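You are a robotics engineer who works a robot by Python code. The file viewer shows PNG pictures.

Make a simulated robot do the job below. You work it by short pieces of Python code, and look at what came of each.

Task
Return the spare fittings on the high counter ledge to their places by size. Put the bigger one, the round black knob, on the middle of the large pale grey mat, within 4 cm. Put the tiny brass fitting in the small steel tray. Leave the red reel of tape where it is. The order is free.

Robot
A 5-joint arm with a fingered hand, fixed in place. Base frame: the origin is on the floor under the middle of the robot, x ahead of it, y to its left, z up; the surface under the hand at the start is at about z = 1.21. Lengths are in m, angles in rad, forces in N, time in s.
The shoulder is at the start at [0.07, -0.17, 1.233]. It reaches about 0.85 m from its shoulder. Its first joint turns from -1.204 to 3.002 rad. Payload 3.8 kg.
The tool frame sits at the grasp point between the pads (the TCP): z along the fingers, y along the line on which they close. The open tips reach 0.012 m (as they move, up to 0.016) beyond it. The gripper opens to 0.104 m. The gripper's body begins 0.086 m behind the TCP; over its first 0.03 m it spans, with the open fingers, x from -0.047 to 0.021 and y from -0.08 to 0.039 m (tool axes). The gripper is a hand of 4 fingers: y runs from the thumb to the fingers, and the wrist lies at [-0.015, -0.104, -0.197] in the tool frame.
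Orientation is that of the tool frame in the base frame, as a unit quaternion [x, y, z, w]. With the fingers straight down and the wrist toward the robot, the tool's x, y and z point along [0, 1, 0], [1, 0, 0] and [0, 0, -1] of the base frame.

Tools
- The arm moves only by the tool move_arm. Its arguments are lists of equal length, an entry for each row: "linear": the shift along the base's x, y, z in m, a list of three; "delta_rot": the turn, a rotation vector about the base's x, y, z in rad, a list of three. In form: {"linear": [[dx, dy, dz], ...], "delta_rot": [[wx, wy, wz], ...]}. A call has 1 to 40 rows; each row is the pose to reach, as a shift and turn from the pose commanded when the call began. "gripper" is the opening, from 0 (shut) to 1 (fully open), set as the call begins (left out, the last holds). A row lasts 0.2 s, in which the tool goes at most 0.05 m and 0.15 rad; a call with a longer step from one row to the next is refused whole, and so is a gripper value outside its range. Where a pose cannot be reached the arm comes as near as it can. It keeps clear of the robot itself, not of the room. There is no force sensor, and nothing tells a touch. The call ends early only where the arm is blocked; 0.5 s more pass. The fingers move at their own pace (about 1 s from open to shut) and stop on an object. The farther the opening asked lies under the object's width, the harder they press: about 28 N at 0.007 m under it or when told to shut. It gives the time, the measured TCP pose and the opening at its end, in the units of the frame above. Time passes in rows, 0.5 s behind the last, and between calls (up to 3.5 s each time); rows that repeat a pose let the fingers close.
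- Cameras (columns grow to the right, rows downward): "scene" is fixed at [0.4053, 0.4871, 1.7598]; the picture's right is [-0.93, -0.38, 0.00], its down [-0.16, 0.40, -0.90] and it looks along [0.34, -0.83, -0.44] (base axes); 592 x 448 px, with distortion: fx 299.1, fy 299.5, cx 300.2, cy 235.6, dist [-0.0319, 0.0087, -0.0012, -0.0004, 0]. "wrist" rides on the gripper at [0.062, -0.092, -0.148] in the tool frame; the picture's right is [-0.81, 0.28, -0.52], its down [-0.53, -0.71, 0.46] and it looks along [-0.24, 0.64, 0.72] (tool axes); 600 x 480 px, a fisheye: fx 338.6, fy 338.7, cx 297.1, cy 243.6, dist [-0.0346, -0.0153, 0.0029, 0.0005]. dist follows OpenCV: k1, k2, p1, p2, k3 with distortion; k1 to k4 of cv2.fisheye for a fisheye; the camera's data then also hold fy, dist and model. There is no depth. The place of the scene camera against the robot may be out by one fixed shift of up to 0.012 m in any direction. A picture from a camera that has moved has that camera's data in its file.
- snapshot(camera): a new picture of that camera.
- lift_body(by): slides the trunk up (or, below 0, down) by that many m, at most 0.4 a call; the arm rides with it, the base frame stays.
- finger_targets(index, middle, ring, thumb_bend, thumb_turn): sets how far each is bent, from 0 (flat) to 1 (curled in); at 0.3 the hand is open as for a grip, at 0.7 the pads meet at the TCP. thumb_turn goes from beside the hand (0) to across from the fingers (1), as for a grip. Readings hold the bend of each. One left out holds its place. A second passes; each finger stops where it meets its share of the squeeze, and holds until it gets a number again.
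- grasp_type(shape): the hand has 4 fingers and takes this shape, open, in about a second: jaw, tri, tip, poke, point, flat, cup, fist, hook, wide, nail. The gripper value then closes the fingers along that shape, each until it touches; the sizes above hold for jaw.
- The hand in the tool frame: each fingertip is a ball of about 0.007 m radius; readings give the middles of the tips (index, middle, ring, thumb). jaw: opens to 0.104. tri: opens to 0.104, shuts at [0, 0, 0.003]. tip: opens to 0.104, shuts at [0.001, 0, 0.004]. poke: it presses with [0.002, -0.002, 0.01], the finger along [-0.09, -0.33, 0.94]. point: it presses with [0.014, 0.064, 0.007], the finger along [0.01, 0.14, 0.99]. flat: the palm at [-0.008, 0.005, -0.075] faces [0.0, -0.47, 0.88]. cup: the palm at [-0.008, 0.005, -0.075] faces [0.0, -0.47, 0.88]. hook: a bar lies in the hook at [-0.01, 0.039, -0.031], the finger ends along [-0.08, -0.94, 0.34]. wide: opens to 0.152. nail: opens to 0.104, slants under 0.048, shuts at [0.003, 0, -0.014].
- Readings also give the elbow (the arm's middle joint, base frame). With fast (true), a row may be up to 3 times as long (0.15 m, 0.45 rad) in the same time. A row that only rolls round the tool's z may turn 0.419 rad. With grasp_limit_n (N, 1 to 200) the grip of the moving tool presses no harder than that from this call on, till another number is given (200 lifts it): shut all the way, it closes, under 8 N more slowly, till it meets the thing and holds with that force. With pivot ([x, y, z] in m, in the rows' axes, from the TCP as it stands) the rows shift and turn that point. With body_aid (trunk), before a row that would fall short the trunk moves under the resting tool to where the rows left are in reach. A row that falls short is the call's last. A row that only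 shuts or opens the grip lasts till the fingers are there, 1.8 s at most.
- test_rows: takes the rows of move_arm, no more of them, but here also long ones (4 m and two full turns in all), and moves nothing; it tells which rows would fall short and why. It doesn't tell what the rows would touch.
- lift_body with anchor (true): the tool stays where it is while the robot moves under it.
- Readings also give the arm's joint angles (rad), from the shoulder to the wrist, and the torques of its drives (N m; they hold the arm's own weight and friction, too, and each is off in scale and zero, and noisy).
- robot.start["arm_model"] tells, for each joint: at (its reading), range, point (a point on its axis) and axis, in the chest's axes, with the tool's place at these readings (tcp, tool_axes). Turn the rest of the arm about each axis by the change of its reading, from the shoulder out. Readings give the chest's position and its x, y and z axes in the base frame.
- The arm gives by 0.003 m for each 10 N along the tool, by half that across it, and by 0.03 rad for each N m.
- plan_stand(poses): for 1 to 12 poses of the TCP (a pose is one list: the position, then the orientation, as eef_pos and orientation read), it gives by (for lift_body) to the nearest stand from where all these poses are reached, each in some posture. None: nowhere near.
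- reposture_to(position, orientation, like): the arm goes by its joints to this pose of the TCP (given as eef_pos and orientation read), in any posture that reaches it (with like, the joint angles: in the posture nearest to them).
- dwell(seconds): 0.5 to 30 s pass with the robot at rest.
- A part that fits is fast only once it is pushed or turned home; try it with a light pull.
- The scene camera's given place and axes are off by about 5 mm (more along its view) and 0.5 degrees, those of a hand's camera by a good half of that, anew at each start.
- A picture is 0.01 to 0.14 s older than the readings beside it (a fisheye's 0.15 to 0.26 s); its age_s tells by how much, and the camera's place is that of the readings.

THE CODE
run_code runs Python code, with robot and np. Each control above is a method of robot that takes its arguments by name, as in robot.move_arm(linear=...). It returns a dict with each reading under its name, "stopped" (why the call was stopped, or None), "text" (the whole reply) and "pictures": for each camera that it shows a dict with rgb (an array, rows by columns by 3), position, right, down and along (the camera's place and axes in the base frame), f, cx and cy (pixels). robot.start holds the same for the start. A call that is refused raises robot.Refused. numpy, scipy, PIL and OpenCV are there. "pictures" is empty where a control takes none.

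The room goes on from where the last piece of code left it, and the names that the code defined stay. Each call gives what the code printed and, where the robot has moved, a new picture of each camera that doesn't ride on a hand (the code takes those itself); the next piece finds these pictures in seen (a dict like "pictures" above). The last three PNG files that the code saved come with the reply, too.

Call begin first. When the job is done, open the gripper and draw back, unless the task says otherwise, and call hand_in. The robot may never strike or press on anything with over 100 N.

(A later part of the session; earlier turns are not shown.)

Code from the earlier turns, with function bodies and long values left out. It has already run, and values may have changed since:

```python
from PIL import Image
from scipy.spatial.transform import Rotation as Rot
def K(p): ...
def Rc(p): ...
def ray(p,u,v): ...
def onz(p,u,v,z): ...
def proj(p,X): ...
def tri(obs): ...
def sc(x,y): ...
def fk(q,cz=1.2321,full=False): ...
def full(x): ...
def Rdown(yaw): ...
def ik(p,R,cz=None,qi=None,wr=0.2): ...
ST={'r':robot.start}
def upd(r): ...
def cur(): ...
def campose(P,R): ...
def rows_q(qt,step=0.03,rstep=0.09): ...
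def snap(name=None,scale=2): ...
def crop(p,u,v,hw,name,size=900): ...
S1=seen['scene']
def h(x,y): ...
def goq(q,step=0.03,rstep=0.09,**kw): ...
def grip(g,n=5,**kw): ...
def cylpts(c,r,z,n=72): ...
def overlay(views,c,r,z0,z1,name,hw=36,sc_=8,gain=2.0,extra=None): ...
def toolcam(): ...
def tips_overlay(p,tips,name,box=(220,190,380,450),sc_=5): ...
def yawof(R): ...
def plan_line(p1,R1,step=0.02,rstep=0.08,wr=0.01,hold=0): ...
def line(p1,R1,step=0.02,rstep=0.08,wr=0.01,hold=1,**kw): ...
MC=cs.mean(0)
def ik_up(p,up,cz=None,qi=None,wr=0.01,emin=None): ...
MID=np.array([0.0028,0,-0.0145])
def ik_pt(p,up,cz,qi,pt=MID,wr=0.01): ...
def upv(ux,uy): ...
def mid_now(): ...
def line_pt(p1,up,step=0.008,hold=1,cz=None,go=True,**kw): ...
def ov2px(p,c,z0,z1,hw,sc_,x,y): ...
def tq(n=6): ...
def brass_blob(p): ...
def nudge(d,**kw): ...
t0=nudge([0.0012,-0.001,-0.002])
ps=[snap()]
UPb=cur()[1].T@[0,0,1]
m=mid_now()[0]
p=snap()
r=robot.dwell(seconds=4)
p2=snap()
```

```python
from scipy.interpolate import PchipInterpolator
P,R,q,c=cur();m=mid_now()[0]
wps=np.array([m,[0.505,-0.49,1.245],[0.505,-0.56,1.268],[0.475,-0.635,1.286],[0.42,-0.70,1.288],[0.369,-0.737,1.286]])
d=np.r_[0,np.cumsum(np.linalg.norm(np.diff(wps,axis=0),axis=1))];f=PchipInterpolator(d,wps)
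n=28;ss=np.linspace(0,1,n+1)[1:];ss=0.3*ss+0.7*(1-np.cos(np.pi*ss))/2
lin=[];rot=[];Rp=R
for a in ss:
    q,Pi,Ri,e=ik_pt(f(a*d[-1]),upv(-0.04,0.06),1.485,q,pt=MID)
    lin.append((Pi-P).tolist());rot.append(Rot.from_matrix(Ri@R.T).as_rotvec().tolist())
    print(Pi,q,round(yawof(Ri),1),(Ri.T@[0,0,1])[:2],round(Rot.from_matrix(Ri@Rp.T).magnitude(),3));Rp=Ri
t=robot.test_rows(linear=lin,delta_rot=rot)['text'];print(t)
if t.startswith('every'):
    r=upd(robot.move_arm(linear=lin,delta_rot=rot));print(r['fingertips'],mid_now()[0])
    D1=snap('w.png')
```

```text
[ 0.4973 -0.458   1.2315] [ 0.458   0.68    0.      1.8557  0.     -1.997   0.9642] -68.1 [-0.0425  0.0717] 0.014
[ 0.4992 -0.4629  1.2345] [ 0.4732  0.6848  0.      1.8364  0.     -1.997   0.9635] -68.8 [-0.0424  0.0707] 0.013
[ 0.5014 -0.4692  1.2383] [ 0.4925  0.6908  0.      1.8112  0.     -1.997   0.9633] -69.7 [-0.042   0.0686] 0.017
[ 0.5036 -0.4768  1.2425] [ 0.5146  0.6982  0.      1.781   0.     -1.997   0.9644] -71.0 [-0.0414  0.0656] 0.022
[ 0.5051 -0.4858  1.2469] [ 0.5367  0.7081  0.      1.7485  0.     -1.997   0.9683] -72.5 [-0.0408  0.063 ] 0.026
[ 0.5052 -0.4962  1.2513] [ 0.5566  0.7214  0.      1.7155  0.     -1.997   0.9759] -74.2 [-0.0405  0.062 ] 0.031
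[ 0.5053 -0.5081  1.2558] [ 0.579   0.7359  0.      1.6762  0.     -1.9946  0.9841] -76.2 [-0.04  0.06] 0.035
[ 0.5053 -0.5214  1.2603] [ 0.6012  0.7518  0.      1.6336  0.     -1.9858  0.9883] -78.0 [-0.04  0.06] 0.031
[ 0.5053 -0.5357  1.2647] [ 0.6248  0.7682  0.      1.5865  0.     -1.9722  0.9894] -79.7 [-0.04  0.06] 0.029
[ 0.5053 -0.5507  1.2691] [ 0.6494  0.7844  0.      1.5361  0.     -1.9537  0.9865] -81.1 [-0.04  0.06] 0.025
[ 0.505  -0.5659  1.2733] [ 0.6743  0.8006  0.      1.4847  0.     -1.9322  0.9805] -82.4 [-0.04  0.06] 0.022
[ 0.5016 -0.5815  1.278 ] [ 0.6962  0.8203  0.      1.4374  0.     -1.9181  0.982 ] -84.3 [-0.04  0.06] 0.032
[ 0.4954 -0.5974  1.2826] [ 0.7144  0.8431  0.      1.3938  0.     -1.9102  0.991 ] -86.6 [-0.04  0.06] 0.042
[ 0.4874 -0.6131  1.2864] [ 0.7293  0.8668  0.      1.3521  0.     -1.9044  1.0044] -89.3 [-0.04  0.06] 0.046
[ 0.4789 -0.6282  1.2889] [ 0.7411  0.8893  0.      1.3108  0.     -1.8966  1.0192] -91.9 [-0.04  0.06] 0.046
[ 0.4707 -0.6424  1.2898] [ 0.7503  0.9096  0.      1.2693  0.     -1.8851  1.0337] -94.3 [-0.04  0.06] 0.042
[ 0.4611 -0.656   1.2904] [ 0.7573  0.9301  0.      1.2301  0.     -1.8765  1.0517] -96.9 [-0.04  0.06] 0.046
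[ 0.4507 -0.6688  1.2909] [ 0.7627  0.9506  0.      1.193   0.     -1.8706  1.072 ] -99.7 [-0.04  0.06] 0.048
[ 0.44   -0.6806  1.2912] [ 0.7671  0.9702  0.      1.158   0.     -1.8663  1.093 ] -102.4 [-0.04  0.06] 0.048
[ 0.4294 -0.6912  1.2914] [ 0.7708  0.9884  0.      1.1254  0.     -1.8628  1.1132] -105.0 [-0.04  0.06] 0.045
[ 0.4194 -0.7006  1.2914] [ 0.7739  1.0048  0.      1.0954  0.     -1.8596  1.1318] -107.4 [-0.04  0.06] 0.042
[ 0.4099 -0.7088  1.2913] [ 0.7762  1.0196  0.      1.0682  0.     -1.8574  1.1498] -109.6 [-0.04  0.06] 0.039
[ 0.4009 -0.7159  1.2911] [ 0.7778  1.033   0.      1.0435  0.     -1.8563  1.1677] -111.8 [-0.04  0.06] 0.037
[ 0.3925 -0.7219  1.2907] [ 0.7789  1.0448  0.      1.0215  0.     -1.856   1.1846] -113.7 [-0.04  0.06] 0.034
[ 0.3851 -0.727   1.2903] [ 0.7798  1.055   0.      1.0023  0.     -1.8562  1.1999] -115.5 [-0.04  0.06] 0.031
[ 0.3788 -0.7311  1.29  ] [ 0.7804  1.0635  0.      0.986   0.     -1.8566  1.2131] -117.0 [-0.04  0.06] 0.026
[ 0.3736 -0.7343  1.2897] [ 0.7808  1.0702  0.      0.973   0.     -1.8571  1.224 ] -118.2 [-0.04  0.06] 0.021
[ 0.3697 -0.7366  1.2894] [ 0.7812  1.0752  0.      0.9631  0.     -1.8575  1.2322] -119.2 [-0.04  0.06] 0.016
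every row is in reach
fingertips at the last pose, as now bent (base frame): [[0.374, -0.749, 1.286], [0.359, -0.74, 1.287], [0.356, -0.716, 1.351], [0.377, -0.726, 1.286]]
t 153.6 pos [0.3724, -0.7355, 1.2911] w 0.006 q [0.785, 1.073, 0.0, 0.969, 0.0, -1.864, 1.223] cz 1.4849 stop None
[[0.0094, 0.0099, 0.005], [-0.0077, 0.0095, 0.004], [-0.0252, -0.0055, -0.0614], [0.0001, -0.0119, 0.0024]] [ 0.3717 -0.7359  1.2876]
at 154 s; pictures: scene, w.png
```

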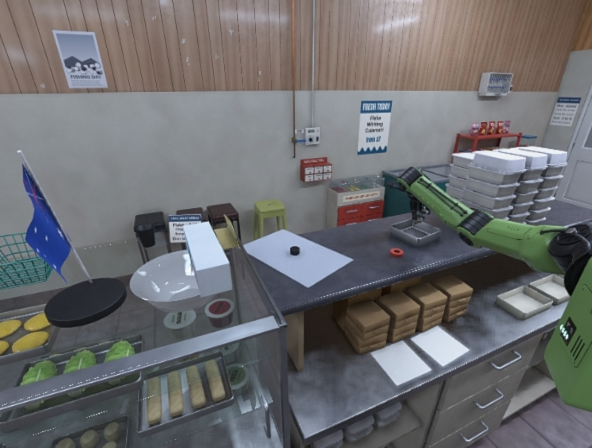

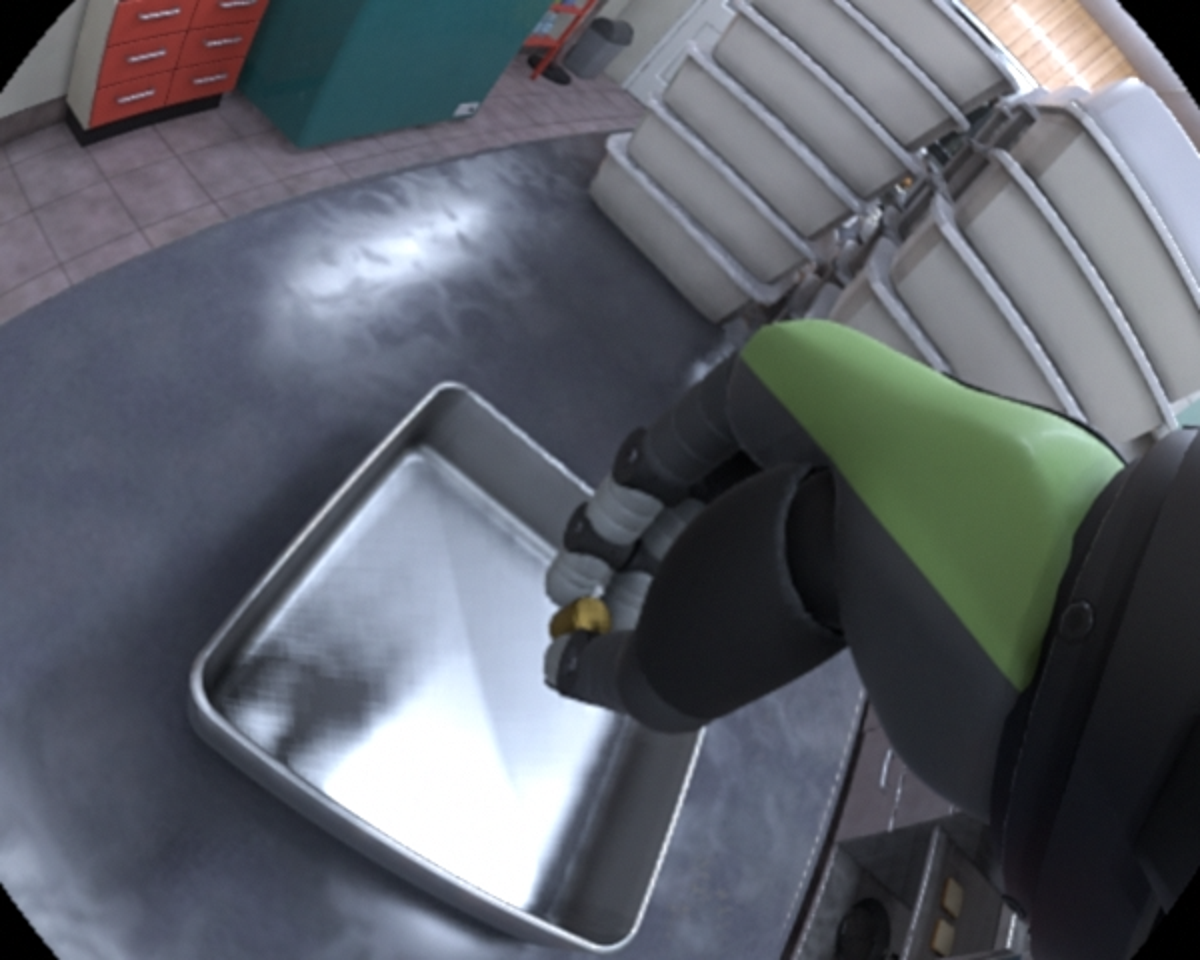

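```python
cc=np.array([onz(D1,*h(*uv),1.257) for uv in [(450,383),(197,680),(615,948)]]);print(cc,(cc[0]+cc[2])/2)
line_pt([0.369,-0.737,1.231],upv(-0.04,0.06),step=0.008,cz=1.485)
t0=tq(2);print(t0)
for i in range(7):
    r=robot.move_arm(linear=[[0,0,-0.0018]],delta_rot=[[0,0,0]]);ST['r']=r
    t=tq(2);print(mid_now()[0],t,r['fingertips'][3],r['chest position'][2])
    if (t0[1]-t[1])>1.7 or mid_now()[0][2]<1.2215: break
D2=snap('w.png')
```

```text
[[ 0.3898 -0.8342  1.257 ]
 [ 0.4708 -0.7207  1.257 ]
 [ 0.357  -0.6367  1.257 ]] [ 0.3734 -0.7355  1.257 ]
plan 8 [ 0.7244  1.0277  0.      0.8732  0.     -1.7807  1.3497] 0.0 [-0.04    0.06   -0.9974] -122.9
t 155.8 pos [0.3695, -0.7363, 1.2323] w 0.005 q [0.716, 1.028, 0.0, 0.88, 0.0, -1.787, 1.356] cz 1.4849 stop None
  mid,index,thumb [ 0.3687 -0.7367  1.2289] [ 0.3716 -0.7499  1.2276] [ 0.3754 -0.7274  1.2284] up [-0.0412  0.0645 -0.9971] tq [10.52, 13.76, 0.75, 4.17, 0.17, -0.11, -0.12]
[10.25  13.85   4.375 -0.06  -0.025]
[ 0.3677 -0.7375  1.2277] [ 9.845 13.43   3.915 -0.065 -0.03 ] [0.0002, -0.0109, 0.0032] 1.4849
[ 0.3684 -0.7379  1.2256] [10.09 13.6   4.16 -0.01 -0.05] [0.0002, -0.0109, 0.0032] 1.4849
[ 0.368 -0.738  1.224] [ 9.77  13.345  4.02  -0.01  -0.035] [0.0002, -0.0109, 0.0032] 1.4849
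[ 0.3686 -0.7389  1.2237] [ 9.4   12.27   3.39  -0.105 -0.08 ] [0.0004, -0.0113, 0.0035] 1.4846
[ 0.3682 -0.7367  1.2243] [ 8.405 10.875  2.855 -0.36  -0.165] [0.0004, -0.0113, 0.0035] 1.4847
at 165 s; pictures: scene, w.png
```

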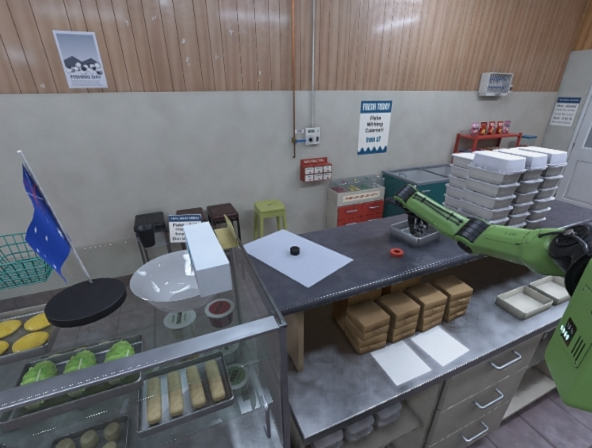

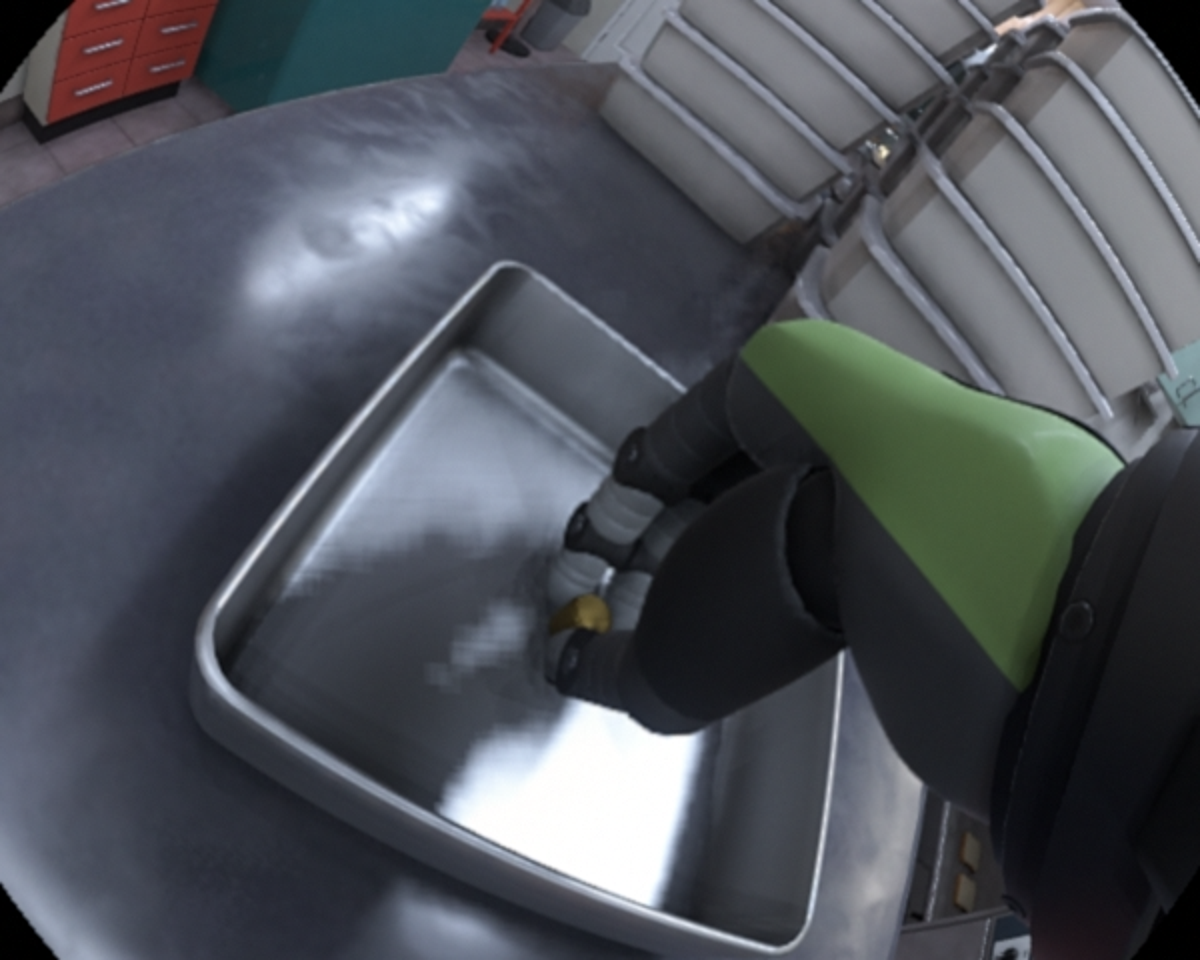

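```python
nudge([0,0,0.003])
r=robot.move_arm(linear=[[0,0,0.0003],[0,0,0.0006],[0,0,0.001],[0,0,0.001],[0,0,0.001],[0,0,0.001]],delta_rot=[[0,0,0]]*6,gripper=0.25);upd(r);print(r['fingertips'])
robot.dwell(seconds=0.5);p=snap();crop(p,290,310,60,'o.png',720)
m=mid_now()[0]
line_pt(m+[0,0,0.02],upv(-0.04,0.06),step=0.005,cz=1.485)
line_pt(m+[0,0,0.10],upv(-0.04,0.06),step=0.015,cz=1.485)
robot.dwell(seconds=0.5);D3=snap('w.png')
```

```text
mid [ 0.3679 -0.7379  1.2228] cz 1.4842 tq [ 9.73   12.89    3.78   -0.1475 -0.065 ] [0.0094, 0.0099, 0.005] [-0.0077, 0.0095, 0.004] [-0.0003, -0.0107, 0.0014] None
t 169.4 pos [0.3685, -0.7375, 1.2287] w 0.0263 q [0.714, 1.025, 0.0, 0.867, 0.0, -1.773, 1.36] cz 1.4843 stop None
[[0.0094, 0.0199, 0.0043], [-0.0082, 0.0194, 0.0044], [-0.0254, -0.0062, -0.0553], [0.0004, -0.0213, 0.0035]]
o.png origin 230 250 scale 6.0
plan 5 [ 0.7385  1.0419  0.      0.8935  0.     -1.8035  1.3254] 0.0 [-0.04    0.06   -0.9974] -122.5
t 171.2 pos [0.3681, -0.7364, 1.2476] w 0.0263 q [0.737, 1.042, 0.0, 0.899, 0.0, -1.808, 1.335] cz 1.4843 stop None
  mid,index,thumb [ 0.3673 -0.7368  1.2442] [ 0.3649 -0.7583  1.2442] [ 0.3798 -0.7189  1.2428] up [-0.0381  0.0613 -0.9974] tq [10.17, 13.27, 0.75, 3.91, 0.19, -0.11, -0.09]
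plan 6 [ 0.8337  1.108   0.      1.0163  0.     -1.8905  1.1225] 0.0 [-0.04    0.06   -0.9974] -115.0
t 173.0 pos [0.3682, -0.74, 1.3281] w 0.0263 q [0.836, 1.108, 0.0, 1.014, 0.0, -1.885, 1.119] cz 1.4843 stop None
  mid,index,thumb [ 0.3675 -0.7405  1.3246] [ 0.3681 -0.7622  1.3246] [ 0.3773 -0.721   1.3233] up [-0.038   0.0596 -0.9975] tq [9.44, 12.15, 0.75, 4.17, 0.19, 0.17, -0.01]
at 173 s; pictures: scene, o.png, w.png
```

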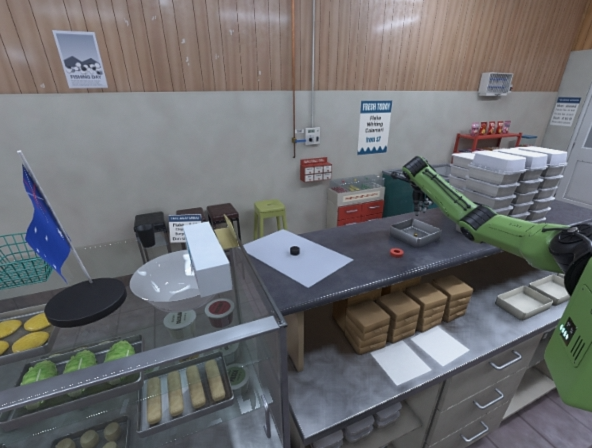

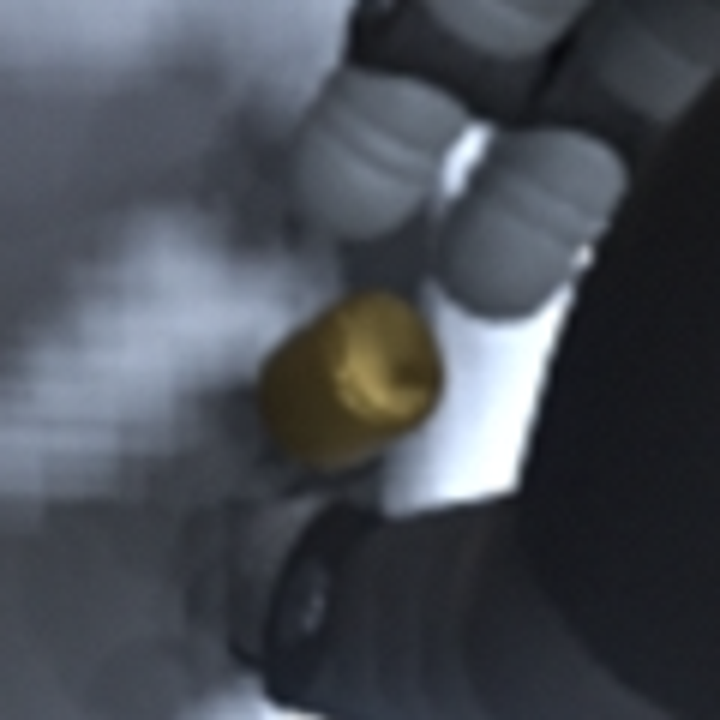

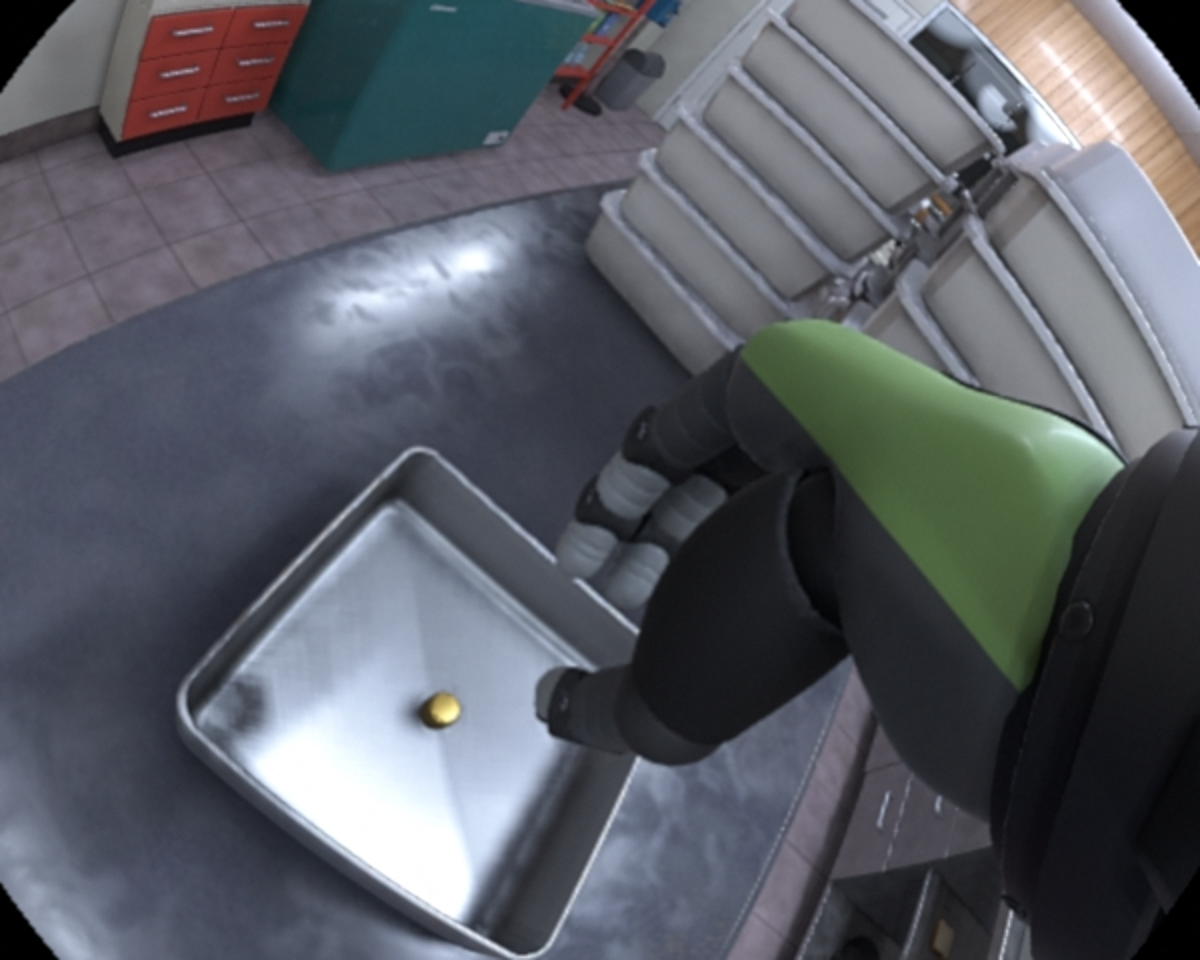

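```python
qt=np.array([1.72,0.80,0,0.45,0,-1.95,-0.25])
lin,rot,ps=rows_q(qt);print(ps[:,2].min(),ps[::3])
if ps[:,2].min()>1.31:
    goq(qt,gripper=1.0,grasp_limit_n=200)
r=robot.grasp_type(shape='jaw');upd(r)
robot.dwell(seconds=1);F=snap('w.png')
Sf=robot.snapshot(camera='scene')['pictures']['scene']
Image.fromarray(np.vstack([np.array(Image.fromarray(x['rgb']).crop((230,200,460,300)).resize((1150,500),Image.BICUBIC)) for x in (S1,Sf)])).save('s.png')
print('reel predicted',proj(F,[0.4238,-0.5615,1.2263])*2,'mat middle',proj(F,[MC[0],MC[1],1.214])*2)
```

```text
1.3282531580221628 [[ 0.3679 -0.7383  1.3284]
 [ 0.378  -0.7277  1.3285]
 [ 0.3941 -0.7108  1.3319]
 [ 0.4152 -0.688   1.3419]
 [ 0.4383 -0.6616  1.3603]
 [ 0.4594 -0.635   1.3856]
 [ 0.4757 -0.6116  1.4134]
 [ 0.4862 -0.5936  1.4381]]
t 178.4 pos [0.4906, -0.5857, 1.4505] w 0.1031 q [1.719, 0.799, 0.0, 0.454, 0.0, -1.955, -0.251] cz 1.4843 stop None
t 179.3 pos [0.4905, -0.5861, 1.4502] w 0.1033 q [1.719, 0.799, 0.0, 0.454, 0.0, -1.955, -0.25] cz 1.4843 stop None
reel predicted [[445.5242 706.9697]] mat middle [[273.5583 164.257 ]]
at 180 s; pictures: scene, w.png, s.png
```

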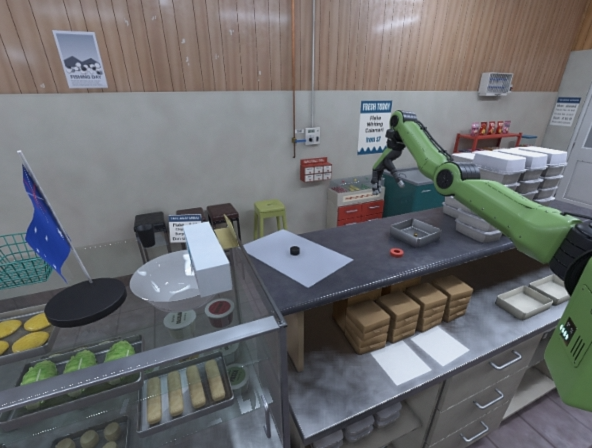

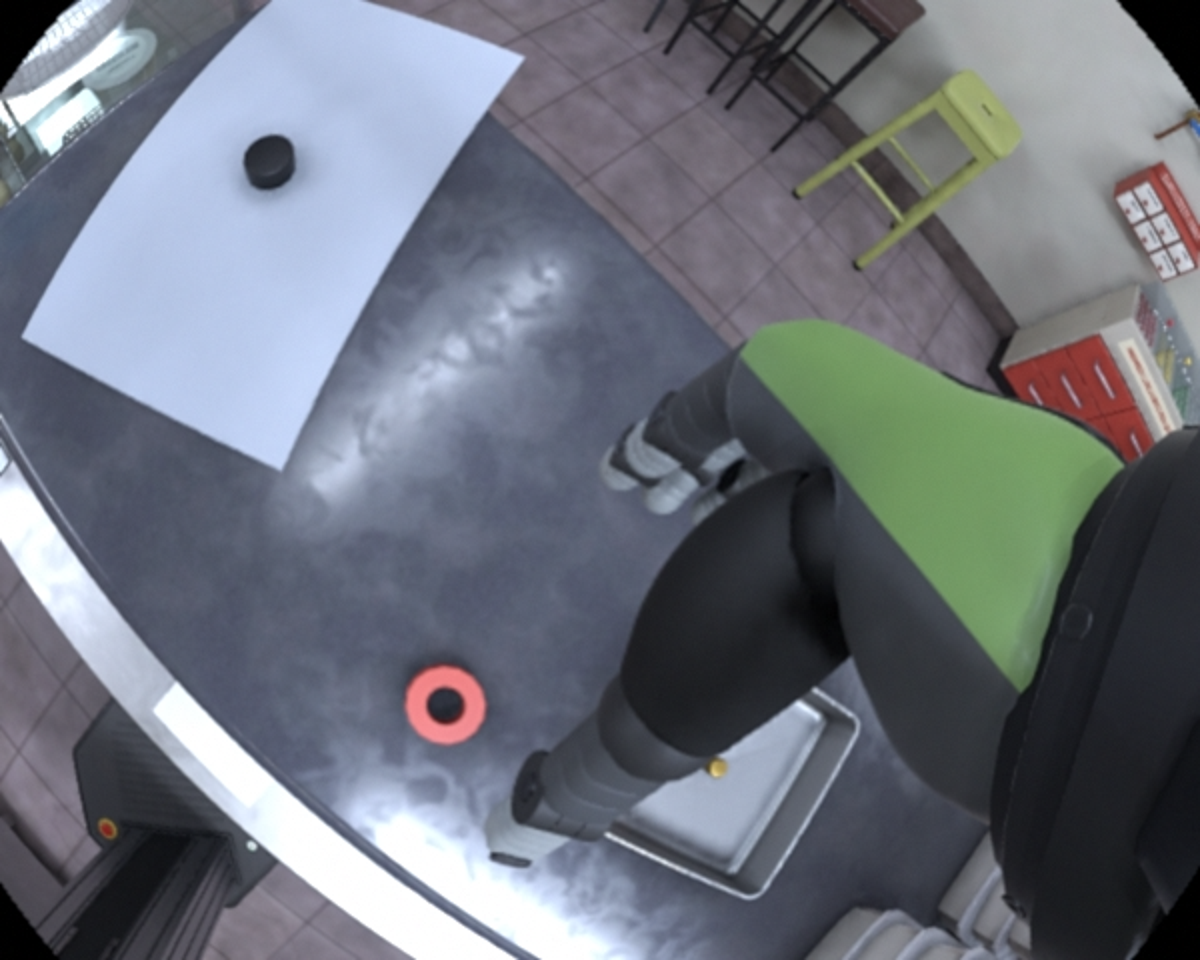

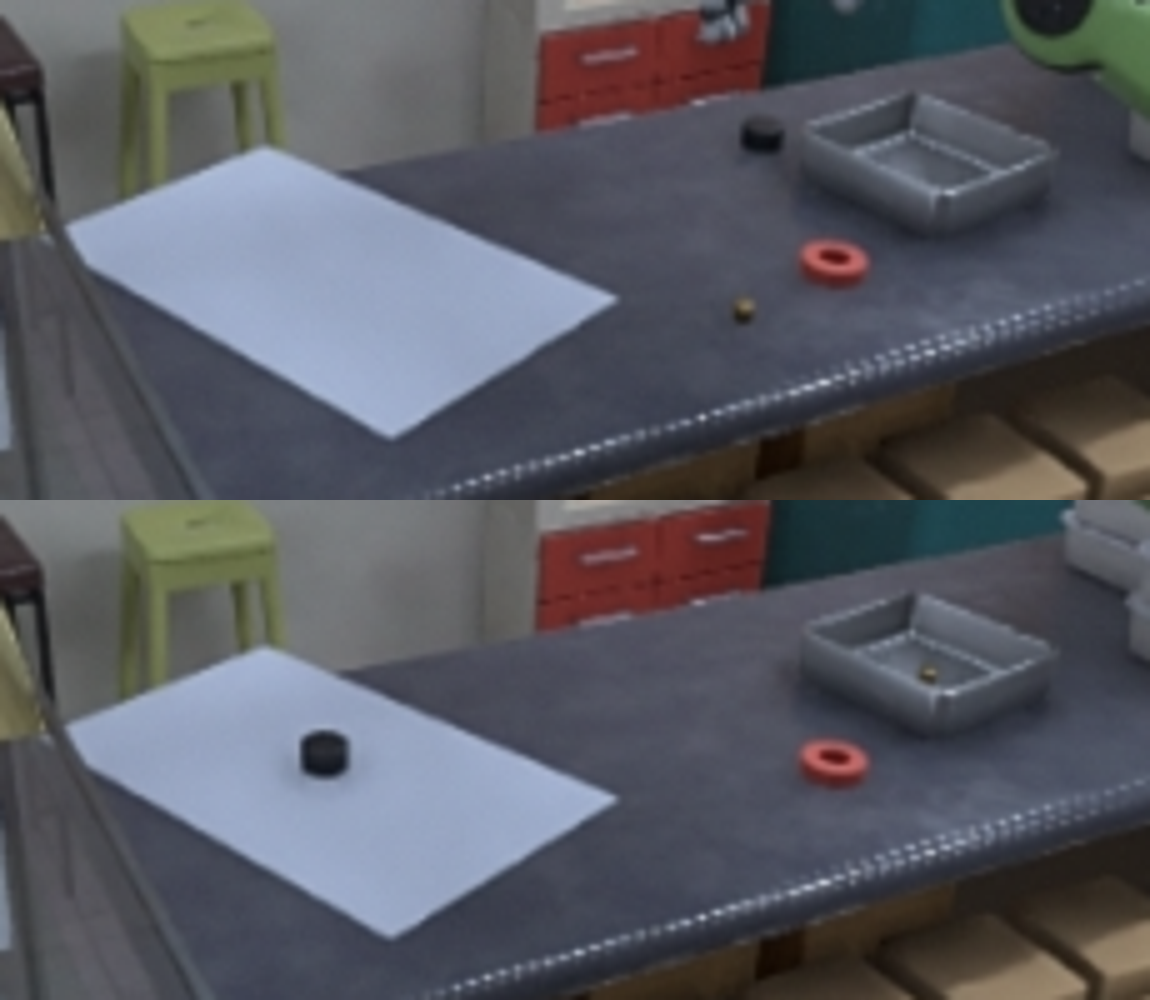

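Request:
hand_in()

```text
Handed in.
```

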